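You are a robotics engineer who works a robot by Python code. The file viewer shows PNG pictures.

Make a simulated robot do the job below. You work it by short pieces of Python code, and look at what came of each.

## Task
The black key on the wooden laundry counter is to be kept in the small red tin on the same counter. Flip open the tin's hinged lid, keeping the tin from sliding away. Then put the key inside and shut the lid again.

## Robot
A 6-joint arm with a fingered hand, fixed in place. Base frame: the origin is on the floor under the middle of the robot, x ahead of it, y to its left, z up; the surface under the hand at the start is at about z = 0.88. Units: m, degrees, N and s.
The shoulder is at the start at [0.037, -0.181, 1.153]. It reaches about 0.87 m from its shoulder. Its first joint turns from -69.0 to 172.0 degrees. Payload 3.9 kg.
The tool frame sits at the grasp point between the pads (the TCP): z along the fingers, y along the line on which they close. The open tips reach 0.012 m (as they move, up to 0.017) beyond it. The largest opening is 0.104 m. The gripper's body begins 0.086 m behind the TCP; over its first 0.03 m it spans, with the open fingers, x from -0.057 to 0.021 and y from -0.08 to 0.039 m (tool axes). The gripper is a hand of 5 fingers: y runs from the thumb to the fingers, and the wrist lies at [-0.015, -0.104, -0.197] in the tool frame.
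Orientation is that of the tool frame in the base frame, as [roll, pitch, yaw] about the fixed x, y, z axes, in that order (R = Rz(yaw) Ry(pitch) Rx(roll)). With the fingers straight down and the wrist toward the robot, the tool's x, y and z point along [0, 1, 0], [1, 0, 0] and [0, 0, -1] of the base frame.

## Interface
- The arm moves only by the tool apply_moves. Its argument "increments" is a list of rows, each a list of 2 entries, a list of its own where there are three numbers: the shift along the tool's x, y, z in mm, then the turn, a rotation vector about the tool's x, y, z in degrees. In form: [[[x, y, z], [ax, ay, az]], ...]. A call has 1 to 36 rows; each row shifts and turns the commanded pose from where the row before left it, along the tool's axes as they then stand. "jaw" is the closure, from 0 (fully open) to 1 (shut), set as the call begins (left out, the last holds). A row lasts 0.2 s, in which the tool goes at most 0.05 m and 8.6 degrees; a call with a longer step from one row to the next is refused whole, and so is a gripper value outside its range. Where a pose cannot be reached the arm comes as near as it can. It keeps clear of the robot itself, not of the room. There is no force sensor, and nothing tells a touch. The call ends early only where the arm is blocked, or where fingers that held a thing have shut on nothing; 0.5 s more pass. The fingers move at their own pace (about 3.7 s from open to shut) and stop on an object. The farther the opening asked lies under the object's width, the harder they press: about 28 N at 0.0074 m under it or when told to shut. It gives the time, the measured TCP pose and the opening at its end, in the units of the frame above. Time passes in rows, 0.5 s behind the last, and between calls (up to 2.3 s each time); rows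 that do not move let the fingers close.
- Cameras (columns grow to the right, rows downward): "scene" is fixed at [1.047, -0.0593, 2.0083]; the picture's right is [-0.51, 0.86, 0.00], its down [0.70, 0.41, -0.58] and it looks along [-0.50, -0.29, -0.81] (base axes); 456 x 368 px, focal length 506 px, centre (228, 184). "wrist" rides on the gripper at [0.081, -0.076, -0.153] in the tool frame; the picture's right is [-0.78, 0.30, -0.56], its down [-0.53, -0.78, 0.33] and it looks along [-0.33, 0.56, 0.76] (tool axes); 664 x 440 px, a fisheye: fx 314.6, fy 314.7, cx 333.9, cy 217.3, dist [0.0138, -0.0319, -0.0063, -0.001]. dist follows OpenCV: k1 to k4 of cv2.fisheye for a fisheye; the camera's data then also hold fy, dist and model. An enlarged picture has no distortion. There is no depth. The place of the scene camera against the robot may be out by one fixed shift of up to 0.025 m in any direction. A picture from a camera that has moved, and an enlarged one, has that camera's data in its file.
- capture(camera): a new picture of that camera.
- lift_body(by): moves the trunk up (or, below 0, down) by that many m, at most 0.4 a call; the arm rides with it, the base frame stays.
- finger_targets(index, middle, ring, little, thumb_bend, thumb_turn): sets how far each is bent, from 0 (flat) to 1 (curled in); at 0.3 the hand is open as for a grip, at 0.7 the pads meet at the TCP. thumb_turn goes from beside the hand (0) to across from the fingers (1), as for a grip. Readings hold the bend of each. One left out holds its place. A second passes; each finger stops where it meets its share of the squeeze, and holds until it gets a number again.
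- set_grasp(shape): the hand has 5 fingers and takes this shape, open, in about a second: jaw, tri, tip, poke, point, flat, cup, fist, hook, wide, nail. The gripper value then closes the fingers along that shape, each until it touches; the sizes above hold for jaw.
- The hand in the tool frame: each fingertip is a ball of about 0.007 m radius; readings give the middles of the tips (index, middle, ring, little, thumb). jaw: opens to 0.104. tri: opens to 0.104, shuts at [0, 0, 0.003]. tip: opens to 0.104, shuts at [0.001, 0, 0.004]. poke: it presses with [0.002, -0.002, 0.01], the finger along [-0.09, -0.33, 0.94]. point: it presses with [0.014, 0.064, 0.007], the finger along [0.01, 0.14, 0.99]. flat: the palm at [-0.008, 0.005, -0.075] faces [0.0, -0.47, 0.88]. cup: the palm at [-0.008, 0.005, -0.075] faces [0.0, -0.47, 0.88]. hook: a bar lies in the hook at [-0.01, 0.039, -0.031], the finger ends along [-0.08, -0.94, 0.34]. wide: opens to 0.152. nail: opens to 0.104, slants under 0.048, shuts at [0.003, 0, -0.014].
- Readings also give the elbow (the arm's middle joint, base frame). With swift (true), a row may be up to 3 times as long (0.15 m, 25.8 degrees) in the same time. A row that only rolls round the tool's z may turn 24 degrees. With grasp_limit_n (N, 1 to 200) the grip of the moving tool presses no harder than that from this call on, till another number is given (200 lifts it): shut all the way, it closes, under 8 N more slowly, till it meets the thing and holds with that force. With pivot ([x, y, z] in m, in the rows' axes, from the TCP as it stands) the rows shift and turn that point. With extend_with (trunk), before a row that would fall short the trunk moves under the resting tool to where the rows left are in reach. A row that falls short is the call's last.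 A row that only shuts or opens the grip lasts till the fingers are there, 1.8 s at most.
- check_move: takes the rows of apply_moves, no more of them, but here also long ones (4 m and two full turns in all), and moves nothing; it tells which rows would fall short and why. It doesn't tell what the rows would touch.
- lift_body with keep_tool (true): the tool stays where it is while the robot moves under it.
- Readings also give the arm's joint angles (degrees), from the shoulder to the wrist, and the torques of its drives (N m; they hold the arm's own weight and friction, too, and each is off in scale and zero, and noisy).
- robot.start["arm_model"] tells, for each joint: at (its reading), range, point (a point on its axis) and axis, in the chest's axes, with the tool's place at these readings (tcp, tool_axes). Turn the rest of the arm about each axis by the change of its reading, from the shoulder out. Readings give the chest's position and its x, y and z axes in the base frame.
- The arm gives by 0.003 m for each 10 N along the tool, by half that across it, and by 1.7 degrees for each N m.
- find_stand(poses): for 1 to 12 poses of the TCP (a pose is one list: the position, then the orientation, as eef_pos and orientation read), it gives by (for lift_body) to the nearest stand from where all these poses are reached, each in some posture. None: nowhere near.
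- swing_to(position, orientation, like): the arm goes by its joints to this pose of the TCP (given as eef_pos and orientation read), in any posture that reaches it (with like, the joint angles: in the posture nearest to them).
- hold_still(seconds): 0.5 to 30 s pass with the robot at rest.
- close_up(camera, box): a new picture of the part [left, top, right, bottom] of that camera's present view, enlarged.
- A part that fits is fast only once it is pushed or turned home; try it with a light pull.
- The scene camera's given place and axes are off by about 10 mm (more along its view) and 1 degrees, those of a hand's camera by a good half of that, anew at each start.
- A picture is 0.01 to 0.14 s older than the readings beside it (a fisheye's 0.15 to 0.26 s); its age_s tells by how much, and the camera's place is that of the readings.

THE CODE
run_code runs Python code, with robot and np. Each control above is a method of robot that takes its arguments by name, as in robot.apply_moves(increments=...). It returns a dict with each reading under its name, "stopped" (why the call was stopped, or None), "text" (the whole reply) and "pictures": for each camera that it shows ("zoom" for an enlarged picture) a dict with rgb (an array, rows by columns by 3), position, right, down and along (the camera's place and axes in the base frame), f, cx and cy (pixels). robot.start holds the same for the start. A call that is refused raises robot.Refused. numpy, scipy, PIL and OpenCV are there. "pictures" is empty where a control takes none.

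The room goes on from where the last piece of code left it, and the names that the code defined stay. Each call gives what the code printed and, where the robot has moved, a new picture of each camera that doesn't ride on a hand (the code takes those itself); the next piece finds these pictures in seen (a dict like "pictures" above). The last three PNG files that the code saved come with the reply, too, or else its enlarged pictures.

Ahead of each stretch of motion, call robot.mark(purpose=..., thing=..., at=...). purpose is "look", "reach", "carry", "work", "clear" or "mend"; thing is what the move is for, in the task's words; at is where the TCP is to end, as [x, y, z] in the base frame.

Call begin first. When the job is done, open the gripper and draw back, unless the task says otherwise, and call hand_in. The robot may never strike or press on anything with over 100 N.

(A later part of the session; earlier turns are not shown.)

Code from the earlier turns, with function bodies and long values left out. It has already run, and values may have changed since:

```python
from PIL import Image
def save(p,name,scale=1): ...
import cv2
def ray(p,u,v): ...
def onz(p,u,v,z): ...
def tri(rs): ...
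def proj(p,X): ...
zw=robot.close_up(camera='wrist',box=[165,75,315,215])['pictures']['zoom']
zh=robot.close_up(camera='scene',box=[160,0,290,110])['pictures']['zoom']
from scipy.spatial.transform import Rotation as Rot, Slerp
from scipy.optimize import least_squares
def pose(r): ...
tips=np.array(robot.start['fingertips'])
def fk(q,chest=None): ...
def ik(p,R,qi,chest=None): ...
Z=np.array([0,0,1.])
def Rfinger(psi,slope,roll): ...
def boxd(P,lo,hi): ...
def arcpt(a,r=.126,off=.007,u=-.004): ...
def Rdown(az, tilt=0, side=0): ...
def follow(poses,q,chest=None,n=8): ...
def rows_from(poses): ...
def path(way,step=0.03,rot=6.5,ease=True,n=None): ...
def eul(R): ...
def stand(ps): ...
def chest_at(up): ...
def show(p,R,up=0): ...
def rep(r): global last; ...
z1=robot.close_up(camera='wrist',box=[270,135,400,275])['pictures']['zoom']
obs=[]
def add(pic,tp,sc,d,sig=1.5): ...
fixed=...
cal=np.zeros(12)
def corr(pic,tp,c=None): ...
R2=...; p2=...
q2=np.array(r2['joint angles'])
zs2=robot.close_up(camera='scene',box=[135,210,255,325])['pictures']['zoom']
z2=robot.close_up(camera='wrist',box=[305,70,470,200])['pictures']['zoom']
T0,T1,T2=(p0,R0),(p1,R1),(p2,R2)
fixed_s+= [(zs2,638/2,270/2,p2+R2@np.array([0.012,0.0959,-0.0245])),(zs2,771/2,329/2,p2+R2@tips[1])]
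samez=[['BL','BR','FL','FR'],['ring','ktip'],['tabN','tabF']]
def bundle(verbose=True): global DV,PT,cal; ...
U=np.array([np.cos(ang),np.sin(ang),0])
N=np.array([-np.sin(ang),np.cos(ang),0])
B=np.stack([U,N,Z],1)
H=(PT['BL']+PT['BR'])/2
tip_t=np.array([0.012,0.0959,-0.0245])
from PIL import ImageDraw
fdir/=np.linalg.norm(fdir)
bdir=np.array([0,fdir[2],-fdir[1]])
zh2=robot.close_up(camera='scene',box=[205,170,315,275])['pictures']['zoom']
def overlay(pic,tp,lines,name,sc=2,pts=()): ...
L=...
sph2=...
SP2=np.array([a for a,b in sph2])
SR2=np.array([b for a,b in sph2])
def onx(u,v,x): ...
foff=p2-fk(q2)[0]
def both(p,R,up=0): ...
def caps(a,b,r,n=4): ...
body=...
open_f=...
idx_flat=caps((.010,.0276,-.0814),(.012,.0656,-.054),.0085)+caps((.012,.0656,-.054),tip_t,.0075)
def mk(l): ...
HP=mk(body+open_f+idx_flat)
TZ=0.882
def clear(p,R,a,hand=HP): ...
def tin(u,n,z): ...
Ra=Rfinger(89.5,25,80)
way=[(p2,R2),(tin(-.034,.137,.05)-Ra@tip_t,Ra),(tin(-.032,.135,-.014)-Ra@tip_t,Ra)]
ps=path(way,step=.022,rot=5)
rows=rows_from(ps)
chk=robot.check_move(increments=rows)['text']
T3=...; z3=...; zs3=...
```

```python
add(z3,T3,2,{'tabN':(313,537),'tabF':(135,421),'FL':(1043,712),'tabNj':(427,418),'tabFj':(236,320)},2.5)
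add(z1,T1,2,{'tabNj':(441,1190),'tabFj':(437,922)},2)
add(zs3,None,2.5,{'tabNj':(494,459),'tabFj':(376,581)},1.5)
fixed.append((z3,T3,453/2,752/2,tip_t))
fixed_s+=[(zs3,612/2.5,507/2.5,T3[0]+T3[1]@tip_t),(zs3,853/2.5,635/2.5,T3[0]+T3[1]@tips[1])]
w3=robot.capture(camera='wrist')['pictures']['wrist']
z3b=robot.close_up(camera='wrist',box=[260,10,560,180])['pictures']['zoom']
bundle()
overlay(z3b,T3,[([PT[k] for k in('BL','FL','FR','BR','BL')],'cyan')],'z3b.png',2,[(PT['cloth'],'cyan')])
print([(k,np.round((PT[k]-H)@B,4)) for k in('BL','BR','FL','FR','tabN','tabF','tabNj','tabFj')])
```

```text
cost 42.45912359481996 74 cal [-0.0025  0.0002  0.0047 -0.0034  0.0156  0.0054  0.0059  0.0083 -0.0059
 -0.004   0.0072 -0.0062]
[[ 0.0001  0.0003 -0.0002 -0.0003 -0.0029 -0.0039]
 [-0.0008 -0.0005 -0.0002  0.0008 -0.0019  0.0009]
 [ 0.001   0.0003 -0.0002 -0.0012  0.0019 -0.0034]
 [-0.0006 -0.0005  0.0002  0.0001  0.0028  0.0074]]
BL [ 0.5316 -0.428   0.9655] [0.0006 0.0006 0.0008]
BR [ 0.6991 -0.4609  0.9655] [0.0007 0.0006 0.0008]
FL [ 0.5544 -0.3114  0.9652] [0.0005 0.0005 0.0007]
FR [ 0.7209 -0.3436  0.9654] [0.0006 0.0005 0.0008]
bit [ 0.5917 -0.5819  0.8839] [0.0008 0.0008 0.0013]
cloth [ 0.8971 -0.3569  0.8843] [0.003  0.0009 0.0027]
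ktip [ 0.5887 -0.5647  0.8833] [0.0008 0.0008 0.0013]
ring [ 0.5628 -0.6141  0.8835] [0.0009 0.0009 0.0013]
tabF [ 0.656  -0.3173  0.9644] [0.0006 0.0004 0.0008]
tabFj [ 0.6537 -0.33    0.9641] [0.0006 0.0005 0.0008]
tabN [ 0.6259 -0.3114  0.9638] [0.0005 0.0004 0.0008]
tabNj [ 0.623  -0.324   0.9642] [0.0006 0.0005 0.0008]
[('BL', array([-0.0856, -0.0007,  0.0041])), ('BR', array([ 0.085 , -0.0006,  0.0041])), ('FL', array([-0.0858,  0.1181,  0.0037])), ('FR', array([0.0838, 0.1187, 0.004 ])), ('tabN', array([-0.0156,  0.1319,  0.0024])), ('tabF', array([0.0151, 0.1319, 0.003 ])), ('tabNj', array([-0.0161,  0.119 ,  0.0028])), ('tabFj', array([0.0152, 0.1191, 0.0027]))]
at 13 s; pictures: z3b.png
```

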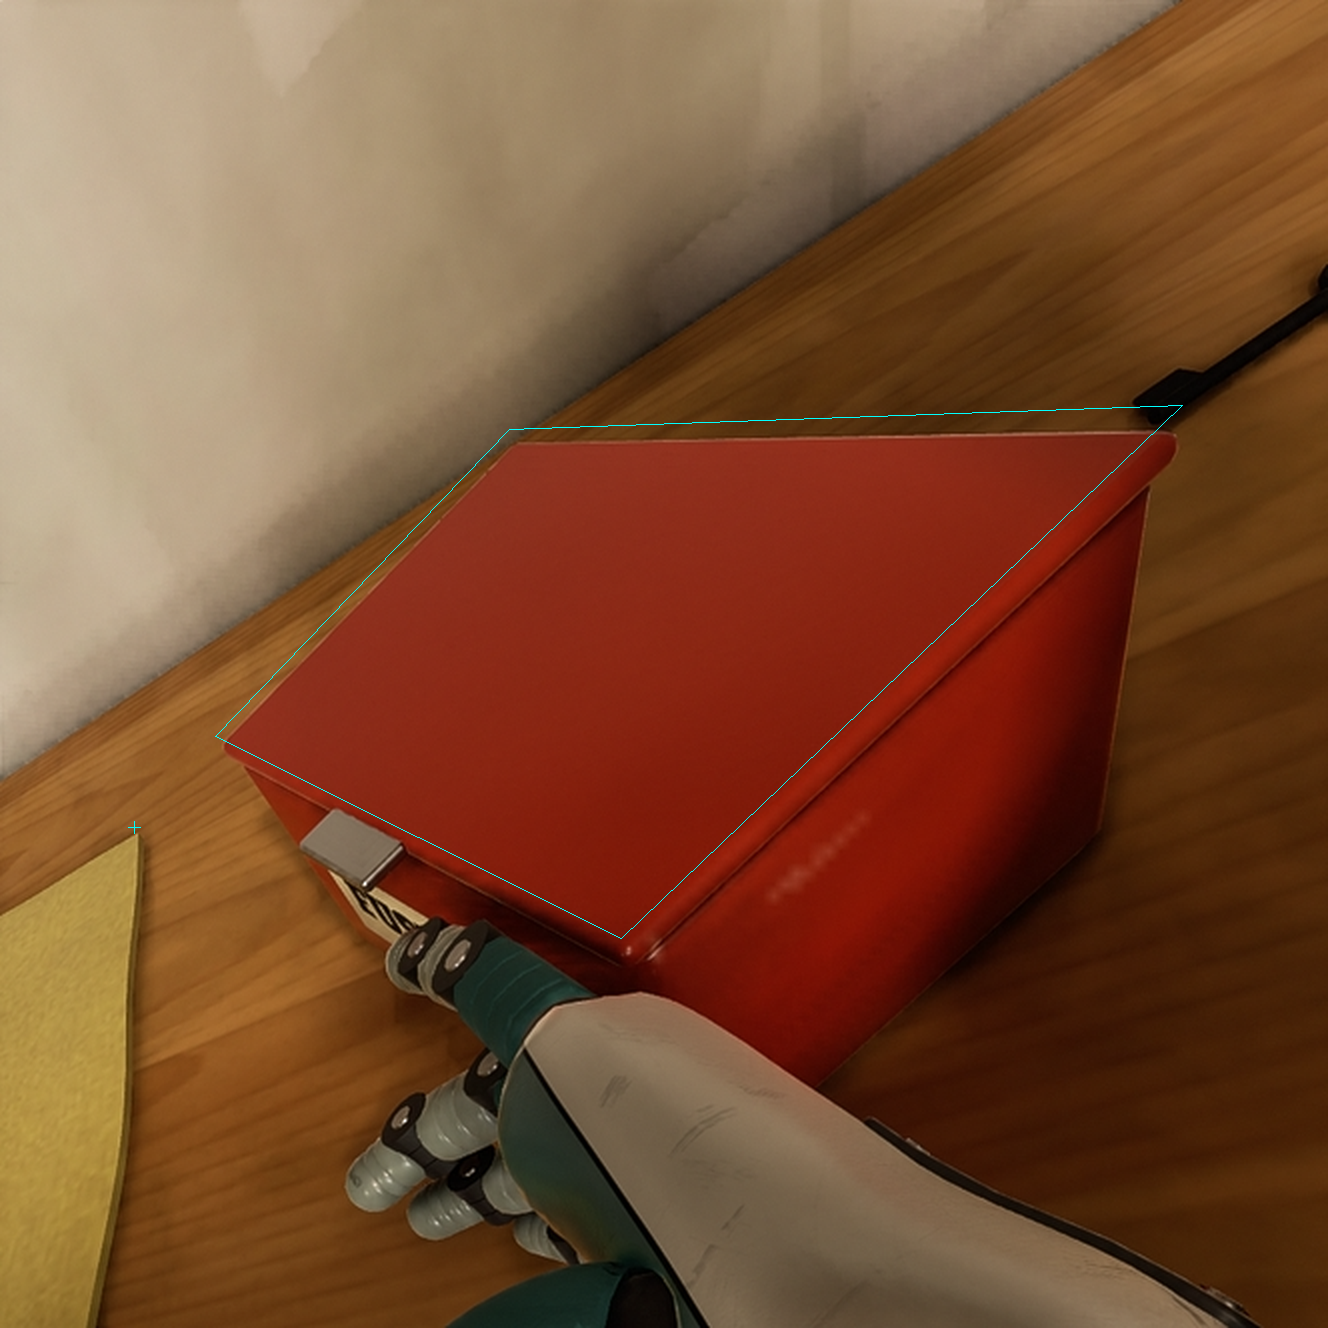

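```python
add(z3b,T3,2,{'BL':(1181,431),'BR':(514,444),'FR':(222,741),'cloth':(138,832),'bit':(1180,369)},1.5)
import inspect
def corrv(pic,tp,c,dv):
    # dv: error of the tool pose (shift, turn about the TCP, tool axes)
    q=corr(pic,tp,c);dR=Rot.from_rotvec(tp[1]@dv[3:]).as_matrix()
    q['position']=tp[0]+tp[1]@dv[:3]+dR@(q['position']-tp[0])
    for k in('right','down','along'): q[k]=dR@q[k]
    return q
def truept(tp,t,dv=None):
    dv=DV.get(tuple(tp[0]),np.zeros(6)) if dv is None else dv
    return tp[0]+tp[1]@dv[:3]+Rot.from_rotvec(tp[1]@dv[3:]).as_matrix()@tp[1]@t
fixed_s=[(zh,367/2.5,860/2.5,T0,tips[0]),(zh,578/2.5,578/2.5,T0,tips[4]),(zs2,638/2,270/2,T2,tip_t),(zs2,771/2,329/2,T2,tips[1]),(zs3,612/2.5,507/2.5,T3,tip_t),(zs3,853/2.5,635/2.5,T3,tips[1])]
def bundle(verbose=True):
    global cal,PT,DV
    names=sorted({o[4] for o in obs})
    views=sorted({tuple(o[1][0]) for o in obs if o[1] is not None})
    X0=[tri([ray(corr(o[0],o[1]),o[2],o[3]) for o in obs if o[4]==n])[0] for n in names]
    nv=len(views)*6
    def f(x):
        c=x[:12];dv=dict(zip(views,x[12:12+nv].reshape(-1,6)));X=dict(zip(names,x[12+nv:].reshape(-1,3)))
        r=[c[0:3]/.004,c[3:6]/.007,c[6:9]/.015,c[9:12]/.012]
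        for d in dv.values(): r+= [d[:3]/.001,d[3:]/.004]
        for pic,tp,u,v,k,sg in obs:
            cam=corr(pic,None,c) if tp is None else corrv(pic,tp,c,dv[tuple(tp[0])])
            r.append((proj(cam,X[k])[0]-[u,v])/sg)
        for pic,tp,u,v,t in fixed: r.append((proj(corr(pic,tp,c),tp[0]+tp[1]@t)[0]-[u,v])/(pic['f']*.004))
        for pic,u,v,tp,t in fixed_s: r.append((proj(corr(pic,None,c),truept(tp,t,dv[tuple(tp[0])]))[0]-[u,v])/1.2)
        for g in samez:
            zz=np.array([X[k][2] for k in g]);r.append((zz-zz.mean())/.0005)
        return np.concatenate(r)
    s=least_squares(f,np.r_[cal,np.zeros(nv),np.ravel(X0)],x_scale=.001)
    cal=s.x[:12];PT=dict(zip(names,s.x[12+nv:].reshape(-1,3)));DV=dict(zip(views,s.x[12:12+nv].reshape(-1,6)))
    sd=np.sqrt(np.diag(np.linalg.inv(s.jac.T@s.jac)))
    print('cost',s.cost,len(s.fun)-len(s.x),'cal',cal);print(s.x[12:12+nv].reshape(-1,6))
    for i,n in enumerate(names): print(n,PT[n],sd[12+nv+3*i:15+nv+3*i])
bundle()
print([(k,np.round((PT[k]-H)@B,4)) for k in('BL','BR','FL','FR','tabN','tabF','tabNj','tabFj')])
print('tip',(truept(T3,tip_t)-H)@B,(T3[0]+T3[1]@tip_t-H)@B)
for pic,tp in((zw,T0),(z1,T1),(z2,T2),(z3,T3)): print(tp[1].T@(pic['position']-tp[0]),tp[1].T@pic['along'])
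```

```text
cost 34.03424477702609 84 cal [-0.0019  0.0002  0.0043 -0.0029  0.0138  0.0059  0.0028  0.0094 -0.0082
 -0.0049  0.0061 -0.0038]
[[ 0.0003  0.0011 -0.0003  0.0006 -0.002  -0.0038]
 [-0.0013 -0.0009 -0.0003 -0.0002  0.0004  0.0006]
 [ 0.0014  0.0001 -0.0004 -0.0018 -0.0019 -0.0063]
 [-0.0009 -0.0002  0.0007  0.0003  0.0076  0.0093]]
BL [ 0.5317 -0.4278  0.9656] [0.0008 0.0008 0.001 ]
BR [ 0.6987 -0.4606  0.9657] [0.001  0.0009 0.001 ]
FL [ 0.5542 -0.3114  0.9656] [0.0007 0.0007 0.0009]
FR [ 0.7205 -0.3436  0.9659] [0.0009 0.0008 0.0009]
bit [ 0.5918 -0.5819  0.8832] [0.0011 0.0011 0.0015]
cloth [ 0.8961 -0.357   0.8851] [0.0029 0.0012 0.0024]
ktip [ 0.5889 -0.5647  0.8827] [0.0011 0.0011 0.0015]
ring [ 0.563  -0.6141  0.8827] [0.0012 0.0012 0.0016]
tabF [ 0.6557 -0.3173  0.9648] [0.0008 0.0007 0.0009]
tabFj [ 0.6534 -0.3298  0.9646] [0.0008 0.0007 0.001 ]
tabN [ 0.6256 -0.3113  0.9642] [0.0008 0.0007 0.0009]
tabNj [ 0.6227 -0.3239  0.9647] [0.0008 0.0007 0.001 ]
[('BL', array([-0.0856, -0.0005,  0.0041])), ('BR', array([ 0.0847, -0.0004,  0.0042])), ('FL', array([-0.0859,  0.1181,  0.0042])), ('FR', array([0.0834, 0.1186, 0.0044])), ('tabN', array([-0.0159,  0.1319,  0.0027])), ('tabF', array([0.0148, 0.1319, 0.0033])), ('tabNj', array([-0.0163,  0.1191,  0.0032])), ('tabFj', array([0.0149, 0.1191, 0.0032]))]
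tip [-0.0294  0.1351 -0.0131] [-0.0299  0.1351 -0.0152]
[ 0.0804 -0.0774 -0.1535] [-0.3342  0.5552  0.7616]
[ 0.0812 -0.0758 -0.1536] [-0.3327  0.5557  0.7619]
[ 0.0813 -0.0773 -0.154 ] [-0.3348  0.5579  0.7593]
[ 0.0818 -0.078  -0.1542] [-0.3358  0.5538  0.7619]
at 13 s; pictures: none, as the robot has not moved
```

```python
def truepose(tp):
    dv=DV.get(tuple(tp[0]),np.zeros(6));return (tp[0]+tp[1]@dv[:3],Rot.from_rotvec(tp[1]@dv[3:]).as_matrix()@tp[1])
cur=truepose(T3)
def Rarc(a): return Rfinger(np.interp(a,[0,20,60,105],[87.5,87,80,76]),25,np.interp(a,[0,20,105],[79,80,93]))
def arcpose(a,r=.1262):
    R=Rarc(a);return (arcpt(a,r=r,off=.008+.004*np.cos(np.radians(a)),u=-.006)-R@tip_t,R)
Rb=Rarc(0)
ps=path([cur,(tin(-.019,.129,-.016)-Rb@tip_t,Rb),(tin(-.006,.1262,-.016)-Rb@tip_t,Rb)],n=4,ease=False)
ps+=[arcpose(a) for a in(-.5,1,3,5.5,8.5,12,15)]
rows=rows_from(ps)
later=[arcpose(a) for a in(30,45,60,75,90,100)]
for a in(0,15,30,45,60,75,90,100): print(a,clear(*arcpose(a),a))
chk=robot.check_move(increments=rows_from(ps+later))['text'];print(chk)
if chk.startswith('every'):
    robot.mark(purpose='work',thing="the tin's hinged lid",at=[float(v) for v in arcpose(100)[0]])
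    rep(robot.apply_moves(increments=rows));cmd=ps[-1]
    T4=pose(last)
    z4=robot.close_up(camera='wrist',box=[330,70,470,200])['pictures']['zoom'];save(z4,'z4.png',1.5)
    zs4=robot.close_up(camera='scene',box=[135,210,255,325])['pictures']['zoom'];save(zs4,'zs4.png',2)
    print((T4[0]+T4[1]@tip_t-H)@B,(cmd[0]+cmd[1]@tip_t-H)@B)
```

```text
0 [ 0.002   0.0008 -0.0004  0.0153]
15 [ 0.0106  0.004  -0.0002  0.0488]
30 [0.0188 0.0058 0.0003 0.0814]
45 [0.0327 0.0057 0.0011 0.1106]
60 [0.0549 0.005  0.0022 0.1343]
75 [0.0712 0.0042 0.0015 0.1506]
90 [0.0789 0.0035 0.0005 0.1584]
100 [ 0.0791  0.003  -0.0002  0.1585]
every row is in reach
fingertips at the last pose, as now bent (base frame): [[0.604, -0.457, 1.086], [0.61, -0.408, 1.069], [0.6, -0.406, 1.055], [0.578, -0.408, 1.047], [0.579, -0.304, 1.119]]
{'stopped': None, 'time_s': 16.1, 'eef_pos': [0.597, -0.2277, 0.9784], 'orientation': [-154.8, -63.2, 8.7], 'grip_width': 0.1387, 'bend': [0.03, 0.3, 0.3, 0.3, 0.34, 0.97], 'fingertips': [[0.0103, 0.0917, -0.0195], [-0.0105, 0.0588, 0.004], [-0.0285, 0.0594, 0.0007], [-0.043, 0.0568, -0.0191], [0.0001, -0.0601, 0.0003]], 'joint angles': [-40.7, 145.3, 0.0, 119.3, -10.6, -49.1, -119.7], 'joint torques': [15.24, 3.08, 0.06, -2.41, -0.32, -1.15, -0.17], 'elbow': [0.2536, -0.3695, 1.3202], 'chest position': [-0.0004, -0.0034, 1.1565]}
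[-0.0064  0.1245  0.0193] [-0.006   0.125   0.0212]
at 16 s; pictures: scene, z4.png, zs4.png
```

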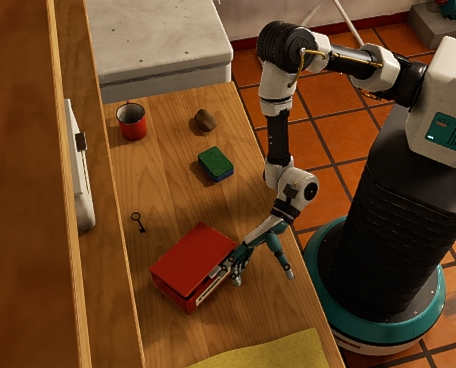

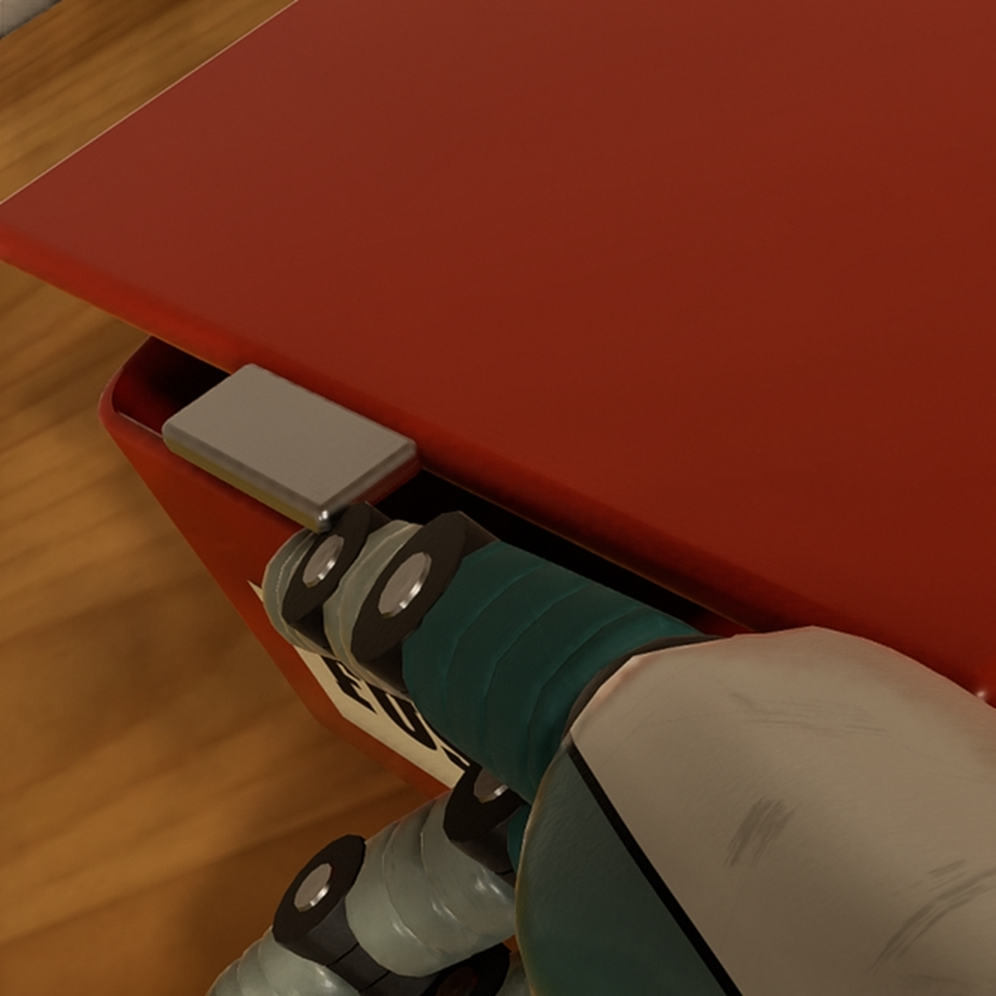

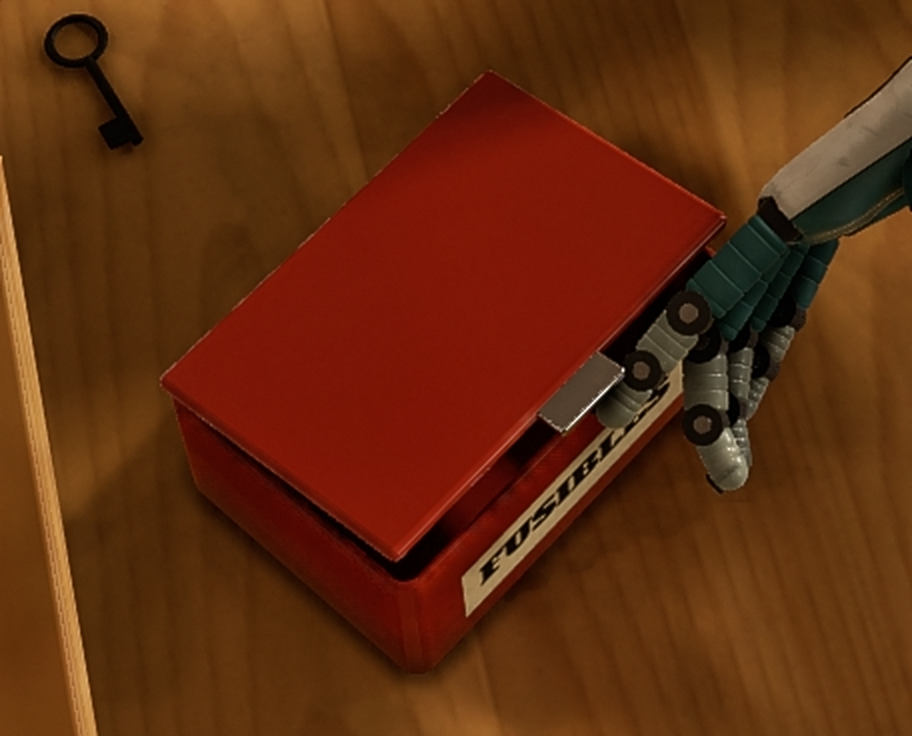

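```python
r4=last
for k,(a,b) in {'tabN':((320,516),(624,373)),'tabF':((161,428),(563,430)),'tabNj':((416,443),(599,351)),'FL':((978,690),(726,216)),'PIP':((404,580),(689,313)),'DIP':((323,560),(642,371))}.items():
    x,e=tri([ray(corr(z4,T4),a[0]/1.5,a[1]/1.5),ray(corr(zs4,None),b[0]/2,b[1]/2)]);print(k,(x-H)@B,T4[1].T@(x-T4[0]),np.round(e,4))
for uv in[(489,68),(159,381)]: print((onz(corr(zs4,None),uv[0]/2,uv[1]/2,.9656)-H)@B)
for a,b in[((470,620),(466,616)),((425,678),(420,673))]: print((onz(corr(zs4,None),b[0]/2,b[1]/2,.9)-onz(corr(zs4,None),a[0]/2,a[1]/2,.9))@B)
print((T4[0]+T4[1]@np.array(r4['fingertips'][0])-H)@B)
zs4b=robot.close_up(camera='scene',box=[190,235,266,296])['pictures']['zoom'];save(zs4b,'zs4b.png',2.5)
z4b=robot.close_up(camera='wrist',box=[260,10,560,180])['pictures']['zoom'];save(z4b,'z4b.png',1.8)
```

```text
tabN [-0.0153  0.1268  0.0319] [ 0.0199  0.0859 -0.0336] [0.0005 0.0005]
tabF [0.0146 0.1265 0.0328] [ 0.0333  0.1058 -0.0157] [0.0002 0.0002]
tabNj [-0.0163  0.1145  0.0304] [ 0.0162  0.0944 -0.0419] [0.0003 0.0003]
FL [-0.0851  0.113   0.0312] [-0.0125  0.0497 -0.0855] [0.0004 0.0004]
PIP [-0.0429  0.1323  0.0431] [ 0.019   0.0615 -0.0514] [0.0005 0.0005]
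DIP [-0.0201  0.1306  0.0315] [ 0.0181  0.08   -0.0338] [0.0007 0.0007]
[-0.0857 -0.0042  0.0042]
[ 0.0852 -0.0028  0.0042]
[-0.0001 -0.0021  0.    ]
[-0.0002 -0.0026  0.    ]
[-0.0068  0.1307  0.0165]
at 16 s; pictures: zs4b.png, z4b.png
```

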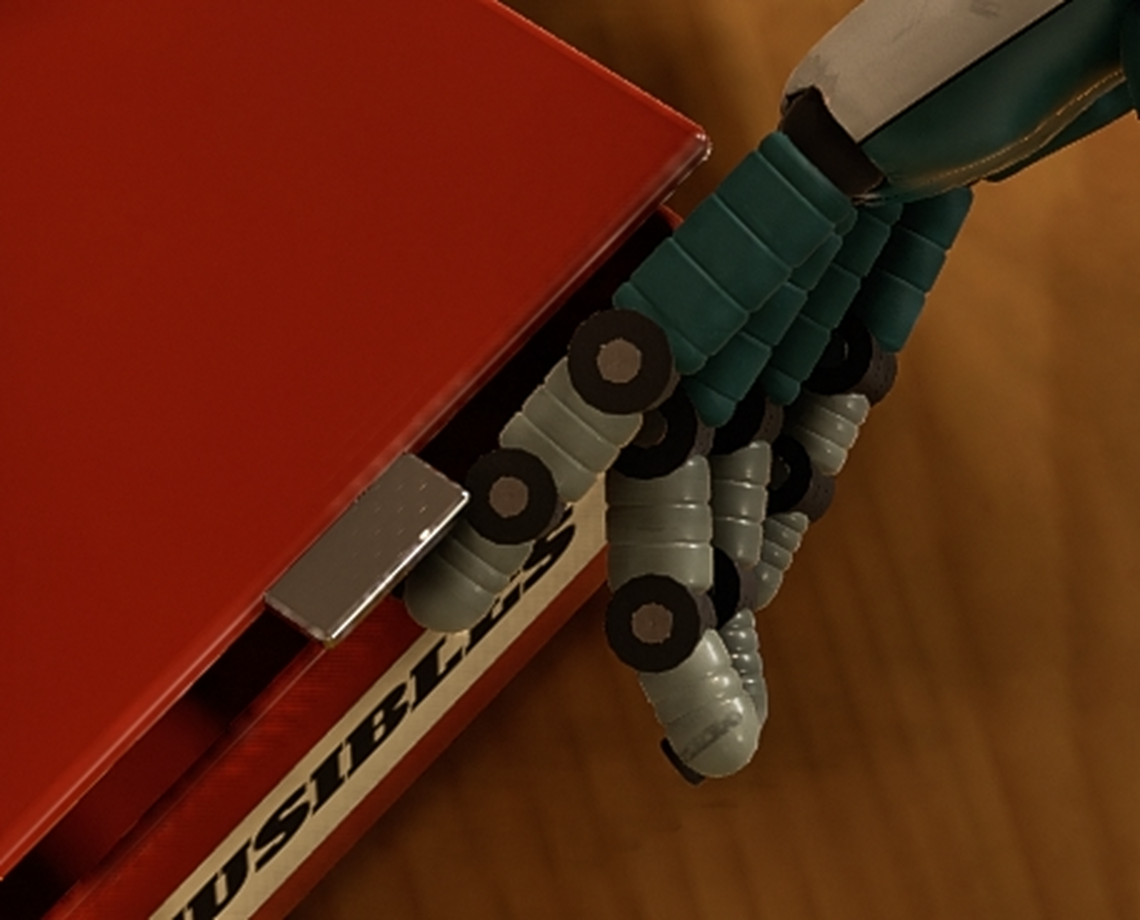

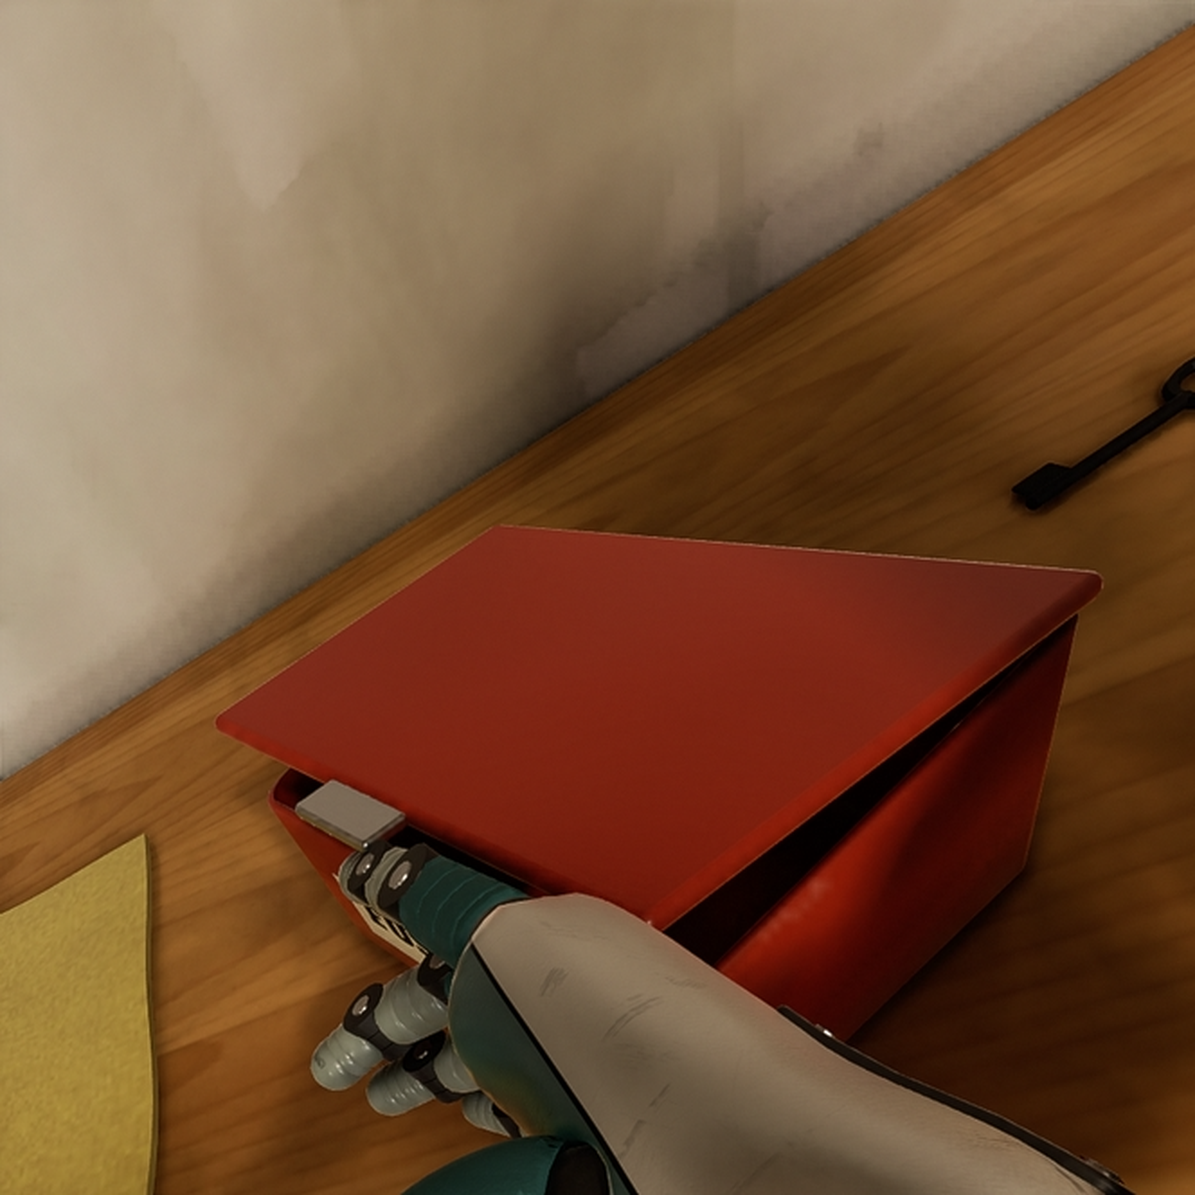

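```python
H0=H.copy();H=H-N*.003
tip4=np.array(r4['fingertips'][0])
c4=(T4[0]+T4[1]@tip4-H)@B;a4=np.radians(13)
print('r,off',c4[1]*np.cos(a4)+c4[2]*np.sin(a4),c4[1]*np.sin(a4)-c4[2]*np.cos(a4))
def Rarc(a): return Rfinger(np.interp(a,[13,30,60,105],[87.1,83,78,75]),25,np.interp(a,[0,20,105],[79,80,92]))
def arcpose(a):
    R=Rarc(a);r=np.interp(a,[13,25,45,70,100],[.1338,.129,.1255,.123,.122])
    return (arcpt(a,r=r,off=.0085+.005*np.cos(np.radians(a)),u=-.0065)-R@tip4,R)
cur=((T4[0]+cmd[0])/2,cmd[1])
ps=[cur]+[arcpose(a) for a in(15.5,19,23,28,33,38,43,47,50)]
rows=rows_from(ps)
for a in(19,30,45,60,75,90,100): print(a,clear(*arcpose(a),a))
chk=robot.check_move(increments=rows_from(ps+[arcpose(a) for a in(60,75,90,100)]))['text'];print(chk)
if chk.startswith('every'):
    rep(robot.apply_moves(increments=rows));cmd=ps[-1]
    r5=last;T5=pose(last)
    z5=robot.close_up(camera='wrist',box=[330,70,470,200])['pictures']['zoom'];save(z5,'z5.png',1.5)
    zs5=robot.close_up(camera='scene',box=[135,200,255,315])['pictures']['zoom'];save(zs5,'zs5.png',2)
    print((T5[0]+T5[1]@tip4-H)@B,(cmd[0]+cmd[1]@tip4-H)@B)
```

```text
r,off 0.133939722694118 0.01398080886159091
19 [ 0.0132  0.0037 -0.0023  0.0607]
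30 [ 0.0177  0.0017 -0.0022  0.0837]
45 [ 0.0326 -0.0004 -0.0019  0.1116]
60 [ 0.0545 -0.0015 -0.0031  0.1339]
75 [ 0.0694 -0.0021 -0.0044  0.1488]
90 [ 0.0764 -0.0017 -0.0054  0.1558]
100 [ 0.0761 -0.0013 -0.0059  0.1555]
every row is in reach
fingertips at the last pose, as now bent (base frame): [[0.603, -0.459, 1.083], [0.607, -0.416, 1.067], [0.598, -0.414, 1.053], [0.575, -0.416, 1.045], [0.577, -0.311, 1.116]]
{'stopped': None, 'time_s': 18.5, 'eef_pos': [0.6008, -0.267, 1.0559], 'orientation': [-146.2, -64.2, -8.5], 'grip_width': 0.1411, 'bend': [0.02, 0.3, 0.3, 0.3, 0.34, 0.98], 'fingertips': [[0.0044, 0.094, -0.0234], [-0.0105, 0.0588, 0.004], [-0.0285, 0.0594, 0.0007], [-0.043, 0.0568, -0.0191], [-0.0001, -0.0598, 0.0011]], 'joint angles': [-27.8, 140.5, 0.0, 123.7, 5.1, -46.4, -129.1], 'joint torques': [12.74, 6.25, -0.07, -2.72, -0.41, -1.05, -0.04], 'elbow': [0.2056, -0.3941, 1.3485], 'chest position': [-0.0007, -0.0036, 1.1565]}
[-0.009   0.0883  0.0886] [-0.0065  0.0893  0.0882]
at 18 s; pictures: scene, z5.png, zs5.png
```

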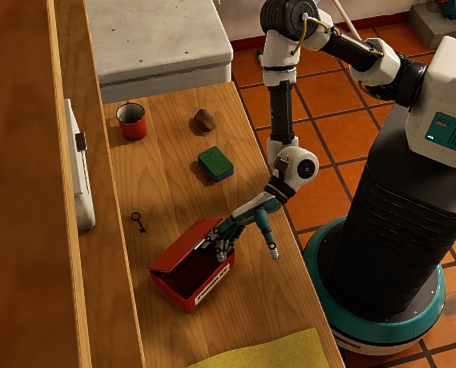

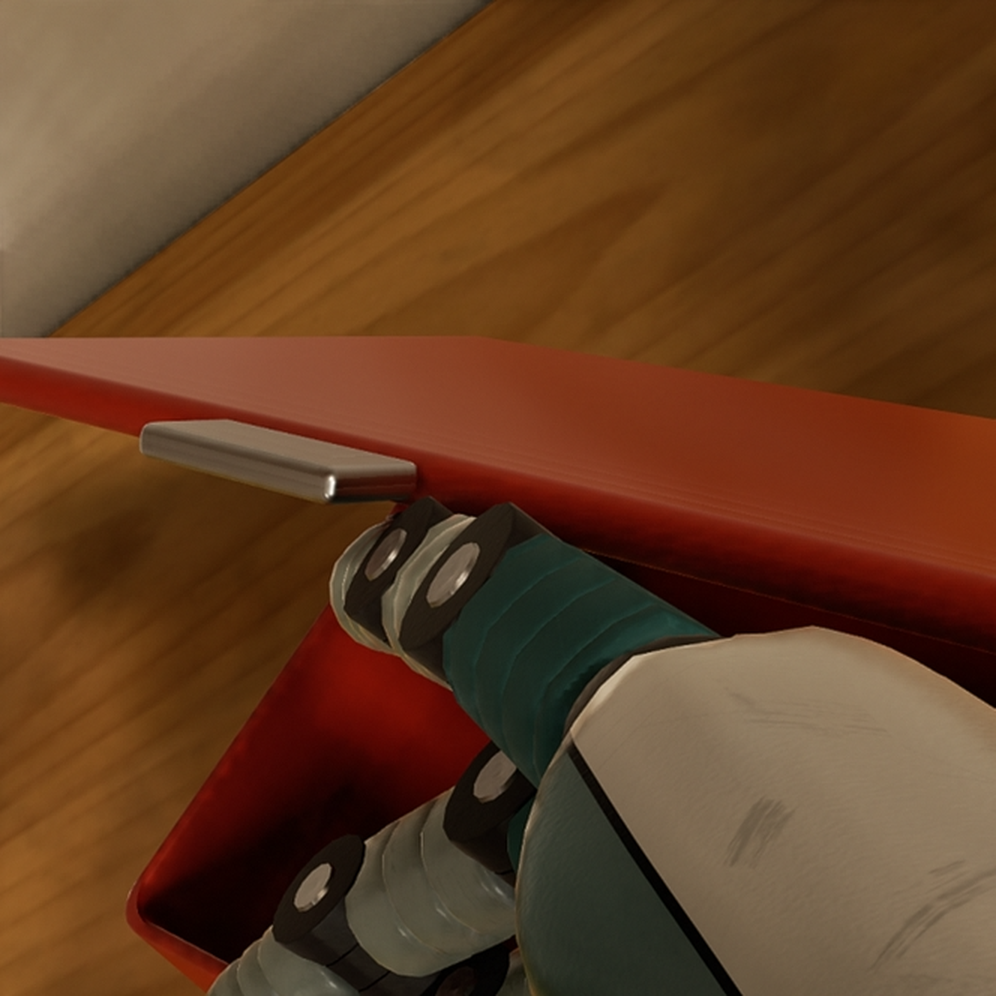

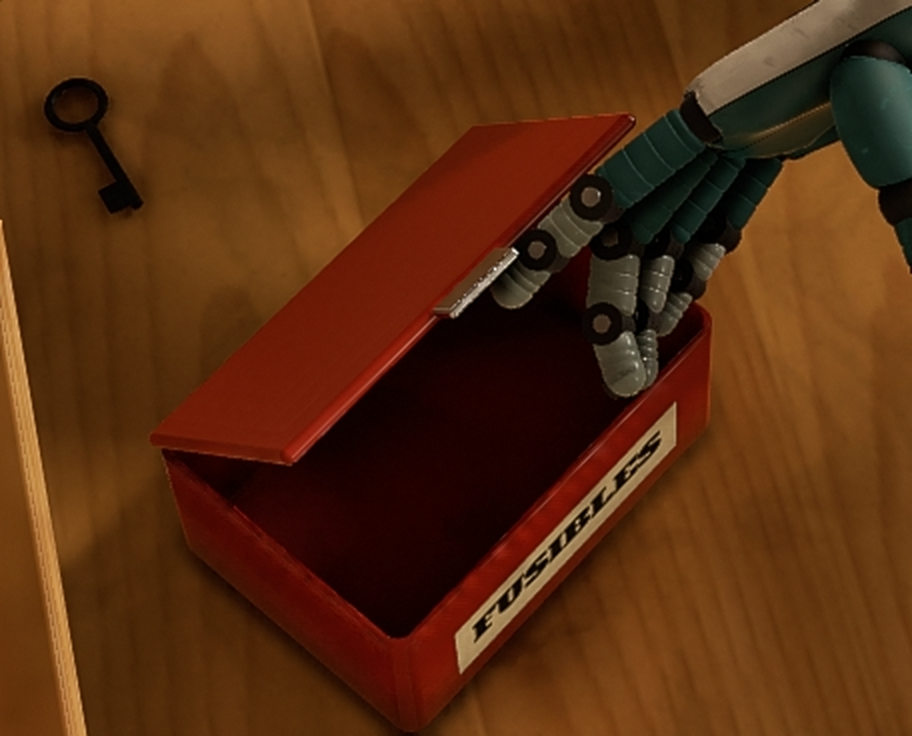

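```python
for k,(a,b) in {'tabN':((327,474),(513,247)),'tabF':((142,425),(449,311)),'tabNj':((416,461),(499,249)),'PIP':((453,575),(592,196)),'DIP':((386,554),(537,250))}.items():
    x,e=tri([ray(corr(z5,T5),a[0]/1.5,a[1]/1.5),ray(corr(zs5,None),b[0]/2,b[1]/2)]);print(k,(x-H0)@B,T5[1].T@(x-T5[0]),np.round(e,4))
for uv in[(472,127),(149,437)]: print((onz(corr(zs5,None),uv[0]/2,uv[1]/2,.964)-H0)@B)
for a,b,zz in[((470,620),(459,674),.905),((691,350),(677,401),.94),((467,580),(455,633),.94)]: print((onz(corr(zs5,None),b[0]/2,b[1]/2,zz)-onz(corr(zs4,None),a[0]/2,a[1]/2,zz))@B,(onz(corr(zs4,None),a[0]/2,a[1]/2,zz)-H0)@B)
print((T5[0]+T5[1]@np.array(r5['fingertips'][0])-H0)@B)
zs5b=robot.close_up(camera='scene',box=[140,255,216,316])['pictures']['zoom'];save(zs5b,'zs5b.png',2.5)
z5b=robot.close_up(camera='wrist',box=[420,60,640,260])['pictures']['zoom'];save(z5b,'z5b.png',1.8)
zs5c=robot.close_up(camera='scene',box=[175,205,251,266])['pictures']['zoom'];save(zs5c,'zs5c.png',2.5)
```

```text
tabN [-0.015   0.0787  0.108 ] [ 0.025   0.0891 -0.0348] [0.0011 0.0011]
tabF [0.0158 0.0787 0.1073] [ 0.0379  0.1059 -0.0122] [0.0014 0.0014]
tabNj [-0.0153  0.0709  0.0987] [ 0.0164  0.0975 -0.0362] [0.0019 0.0019]
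PIP [-0.0437  0.0882  0.1147] [ 0.0188  0.0644 -0.0523] [0.0008 0.0008]
DIP [-0.0221  0.0824  0.1014] [ 0.0161  0.084  -0.0353] [0.0014 0.0014]
[-0.0837 -0.0112  0.0026]
[ 0.0849 -0.0084  0.0026]
[-0.0001 -0.0055  0.    ] [ 0.061   0.1207 -0.0564]
[-0.0006 -0.0073  0.    ] [-0.0574  0.1213 -0.0214]
[-0.0002 -0.0059  0.    ] [ 0.0603  0.1211 -0.0214]
[-0.0132  0.081   0.0841]
at 18 s; pictures: zs5b.png, z5b.png, zs5c.png
```

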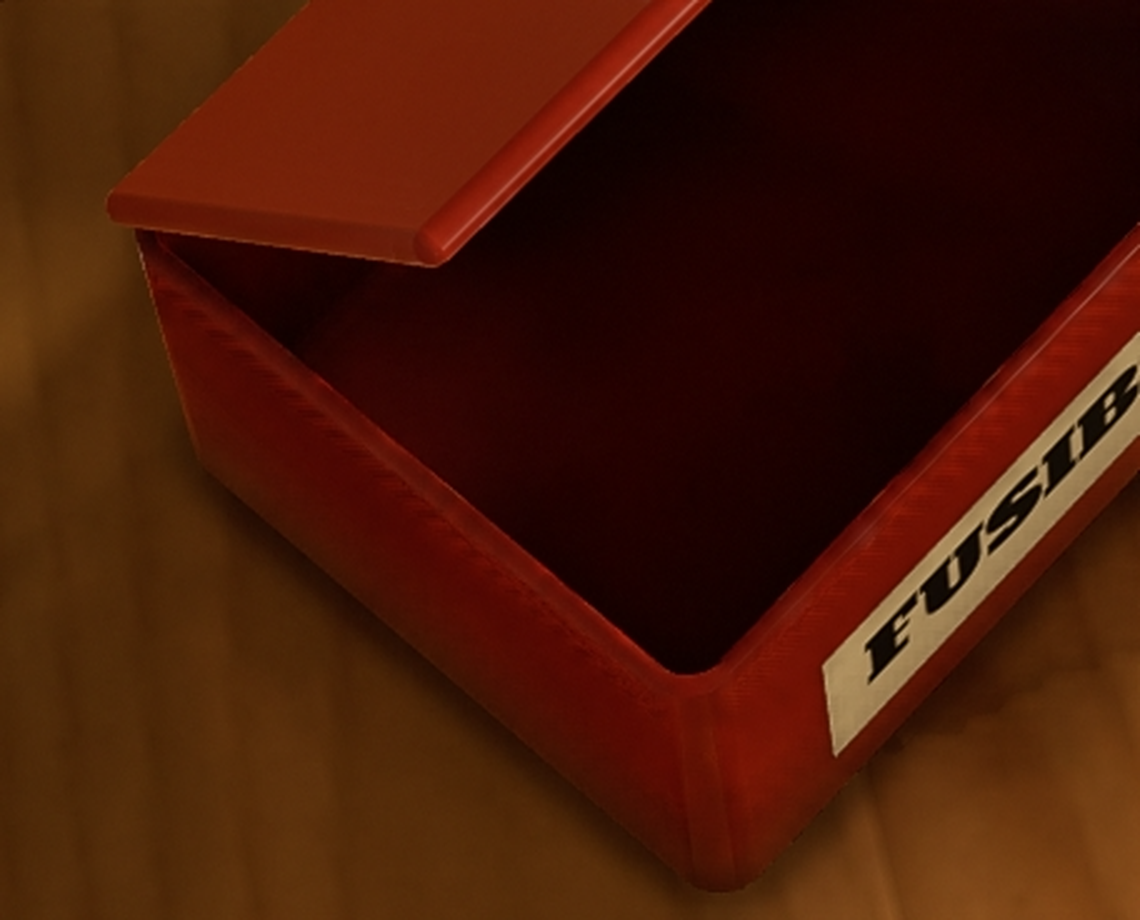

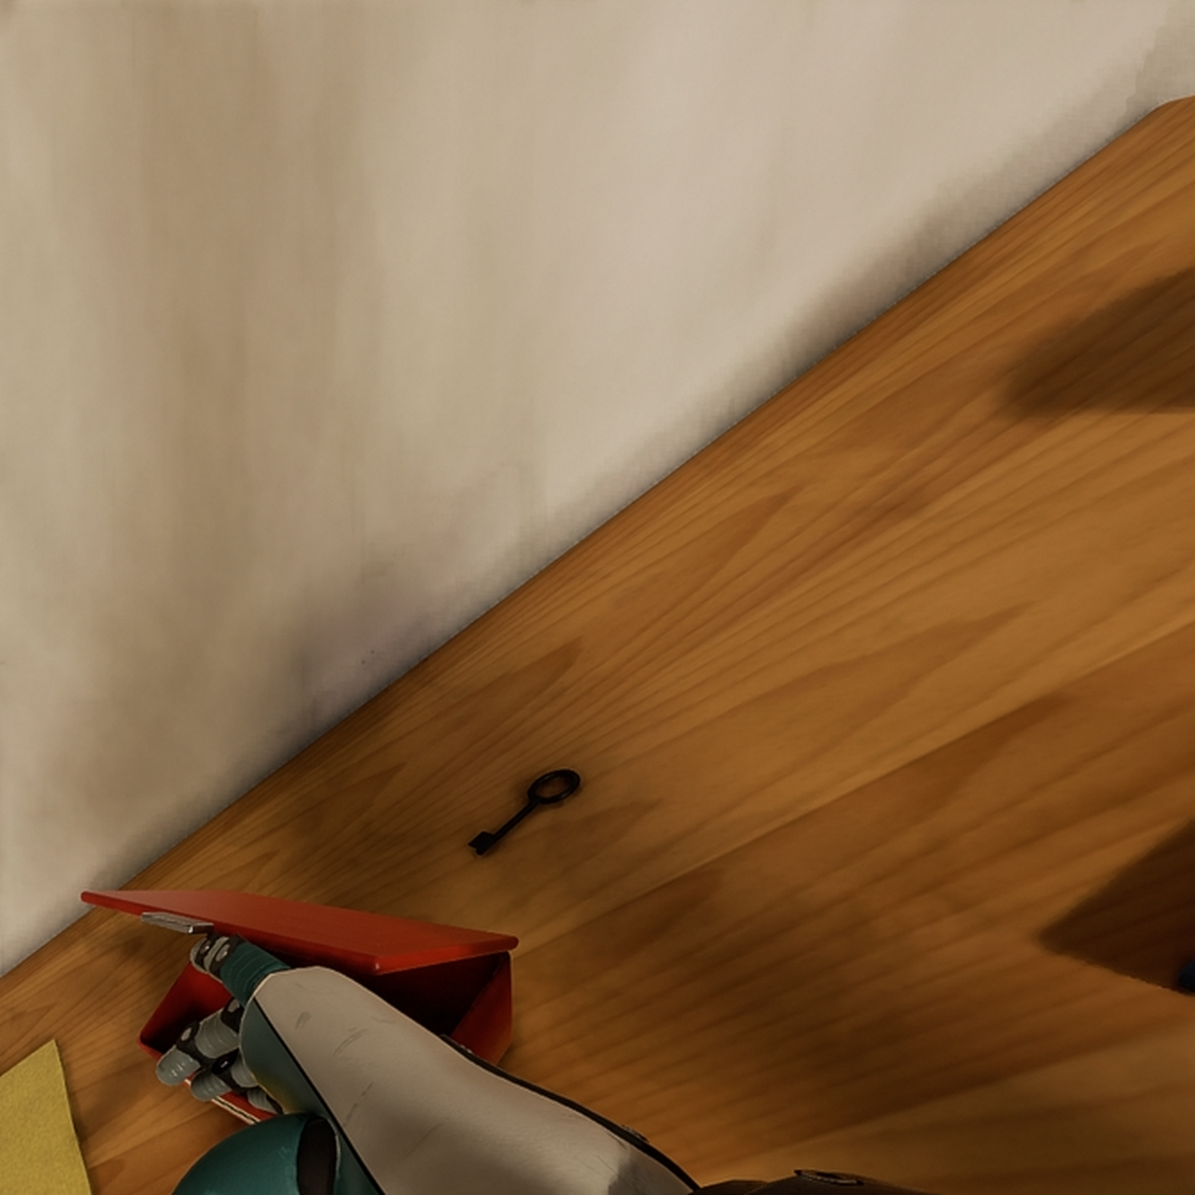

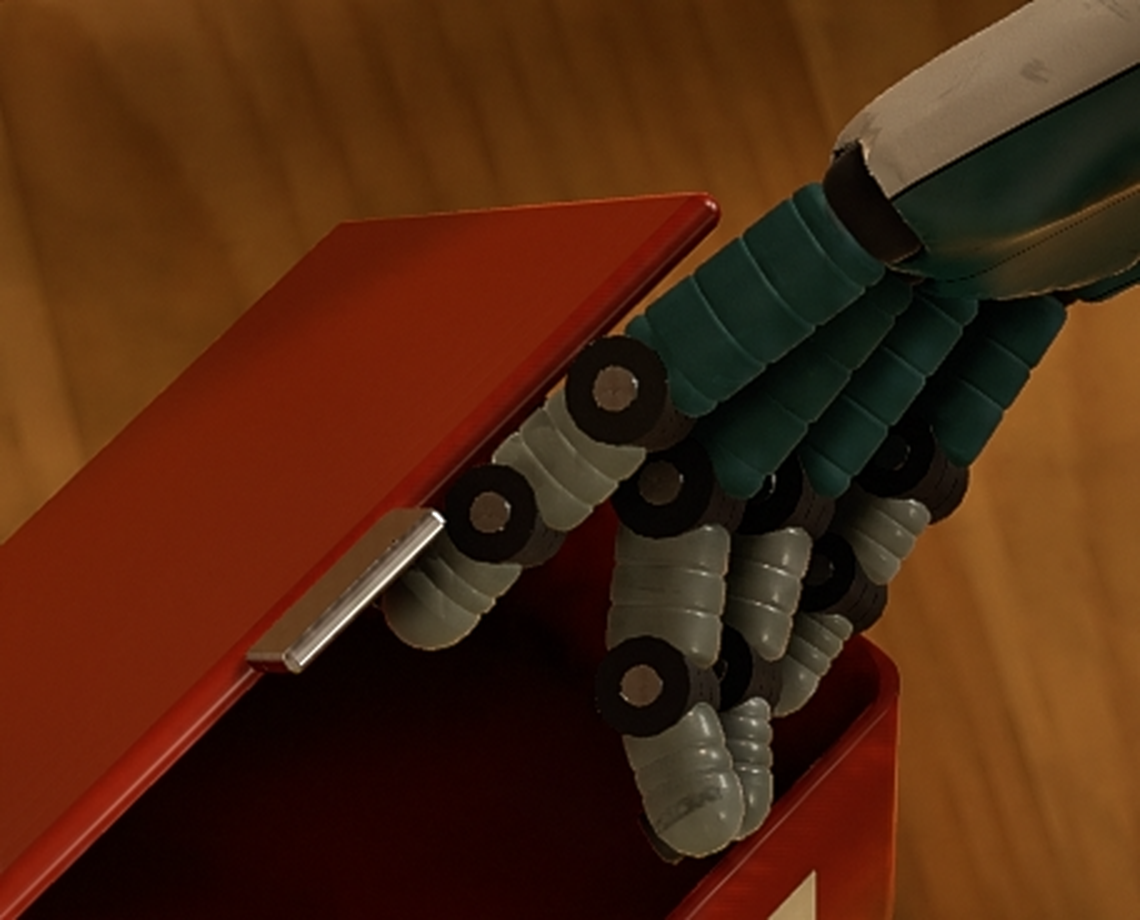

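```python
H=H0-N*.009
cur=((T5[0]+cmd[0])/2,cmd[1])
tipm=np.array([.007,.094,-.023])
c5=(cur[0]+cur[1]@tipm-H)@B;a5=np.radians(49.5)
rr=c5[1]*np.cos(a5)+c5[2]*np.sin(a5);oo=c5[1]*np.sin(a5)-c5[2]*np.cos(a5);print(c5,rr,oo)
def arcpose(a):
    R=Rarc(a);r=np.interp(a,[49.5,65,80,105],[rr,rr,rr-.001,rr-.004])
    return (arcpt(a,r=r,off=np.interp(a,[49.5,90],[oo,.008]),u=c5[0])-R@tipm,R)
ps=[cur]+[arcpose(a) for a in(52,56,61,66,71,75,78)]
rep(robot.apply_moves(increments=rows_from(ps)));cmd=ps[-1]
r6=last;T6=pose(last)
z6=robot.close_up(camera='wrist',box=[330,70,470,200])['pictures']['zoom'];save(z6,'z6.png',1.5)
zs6=robot.close_up(camera='scene',box=[135,200,255,315])['pictures']['zoom'];save(zs6,'zs6.png',2)
def tinshift(zn,zo=zs5):
    g=lambda z:cv2.cvtColor(np.asarray(z['rgb']).astype('uint8'),cv2.COLOR_RGB2GRAY)
    out=[]
    for (u,v) in[(240,315),(330,218)]:
        t=cv2.resize(g(zo)[v-14:v+14,u-14:u+14],None,fx=4,fy=4);im=cv2.resize(g(zn)[v-40:v+40,u-40:u+40],None,fx=4,fy=4)
        m=cv2.matchTemplate(im,t,cv2.TM_CCOEFF_NORMED);_,s_,_,l=cv2.minMaxLoc(m);du,dv=l[0]/4-26,l[1]/4-26
        out.append((np.round((onz(corr(zo,None),u+du,v+dv,.93)-onz(corr(zo,None),u,v,.93))@B,4),round(s_,2)))
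    return out
print(tinshift(zs6))
```

```text
[-0.0103  0.0909  0.0863] 0.1246464267890349 0.013055949167213934
{'stopped': None, 'time_s': 20.3, 'eef_pos': [0.5974, -0.3178, 1.093], 'orientation': [-137.9, -64.5, -20.5], 'grip_width': 0.1436, 'bend': [0.0, 0.3, 0.3, 0.3, 0.34, 0.97], 'fingertips': [[0.0118, 0.0958, -0.0252], [-0.0105, 0.0588, 0.004], [-0.0285, 0.0594, 0.0007], [-0.043, 0.0568, -0.0191], [0.0003, -0.0601, 0.0013]], 'joint angles': [-20.0, 129.6, 0.0, 123.7, 12.2, -44.7, -141.3], 'joint torques': [12.21, 8.42, -0.02, -2.06, -0.56, -0.81, -0.11], 'elbow': [0.1572, -0.4359, 1.3324], 'chest position': [-0.0014, -0.0037, 1.1554]}
[(array([0., 0., 0.]), 0.99), (array([0., 0., 0.]), 0.99)]
at 20 s; pictures: scene, z6.png, zs6.png
```

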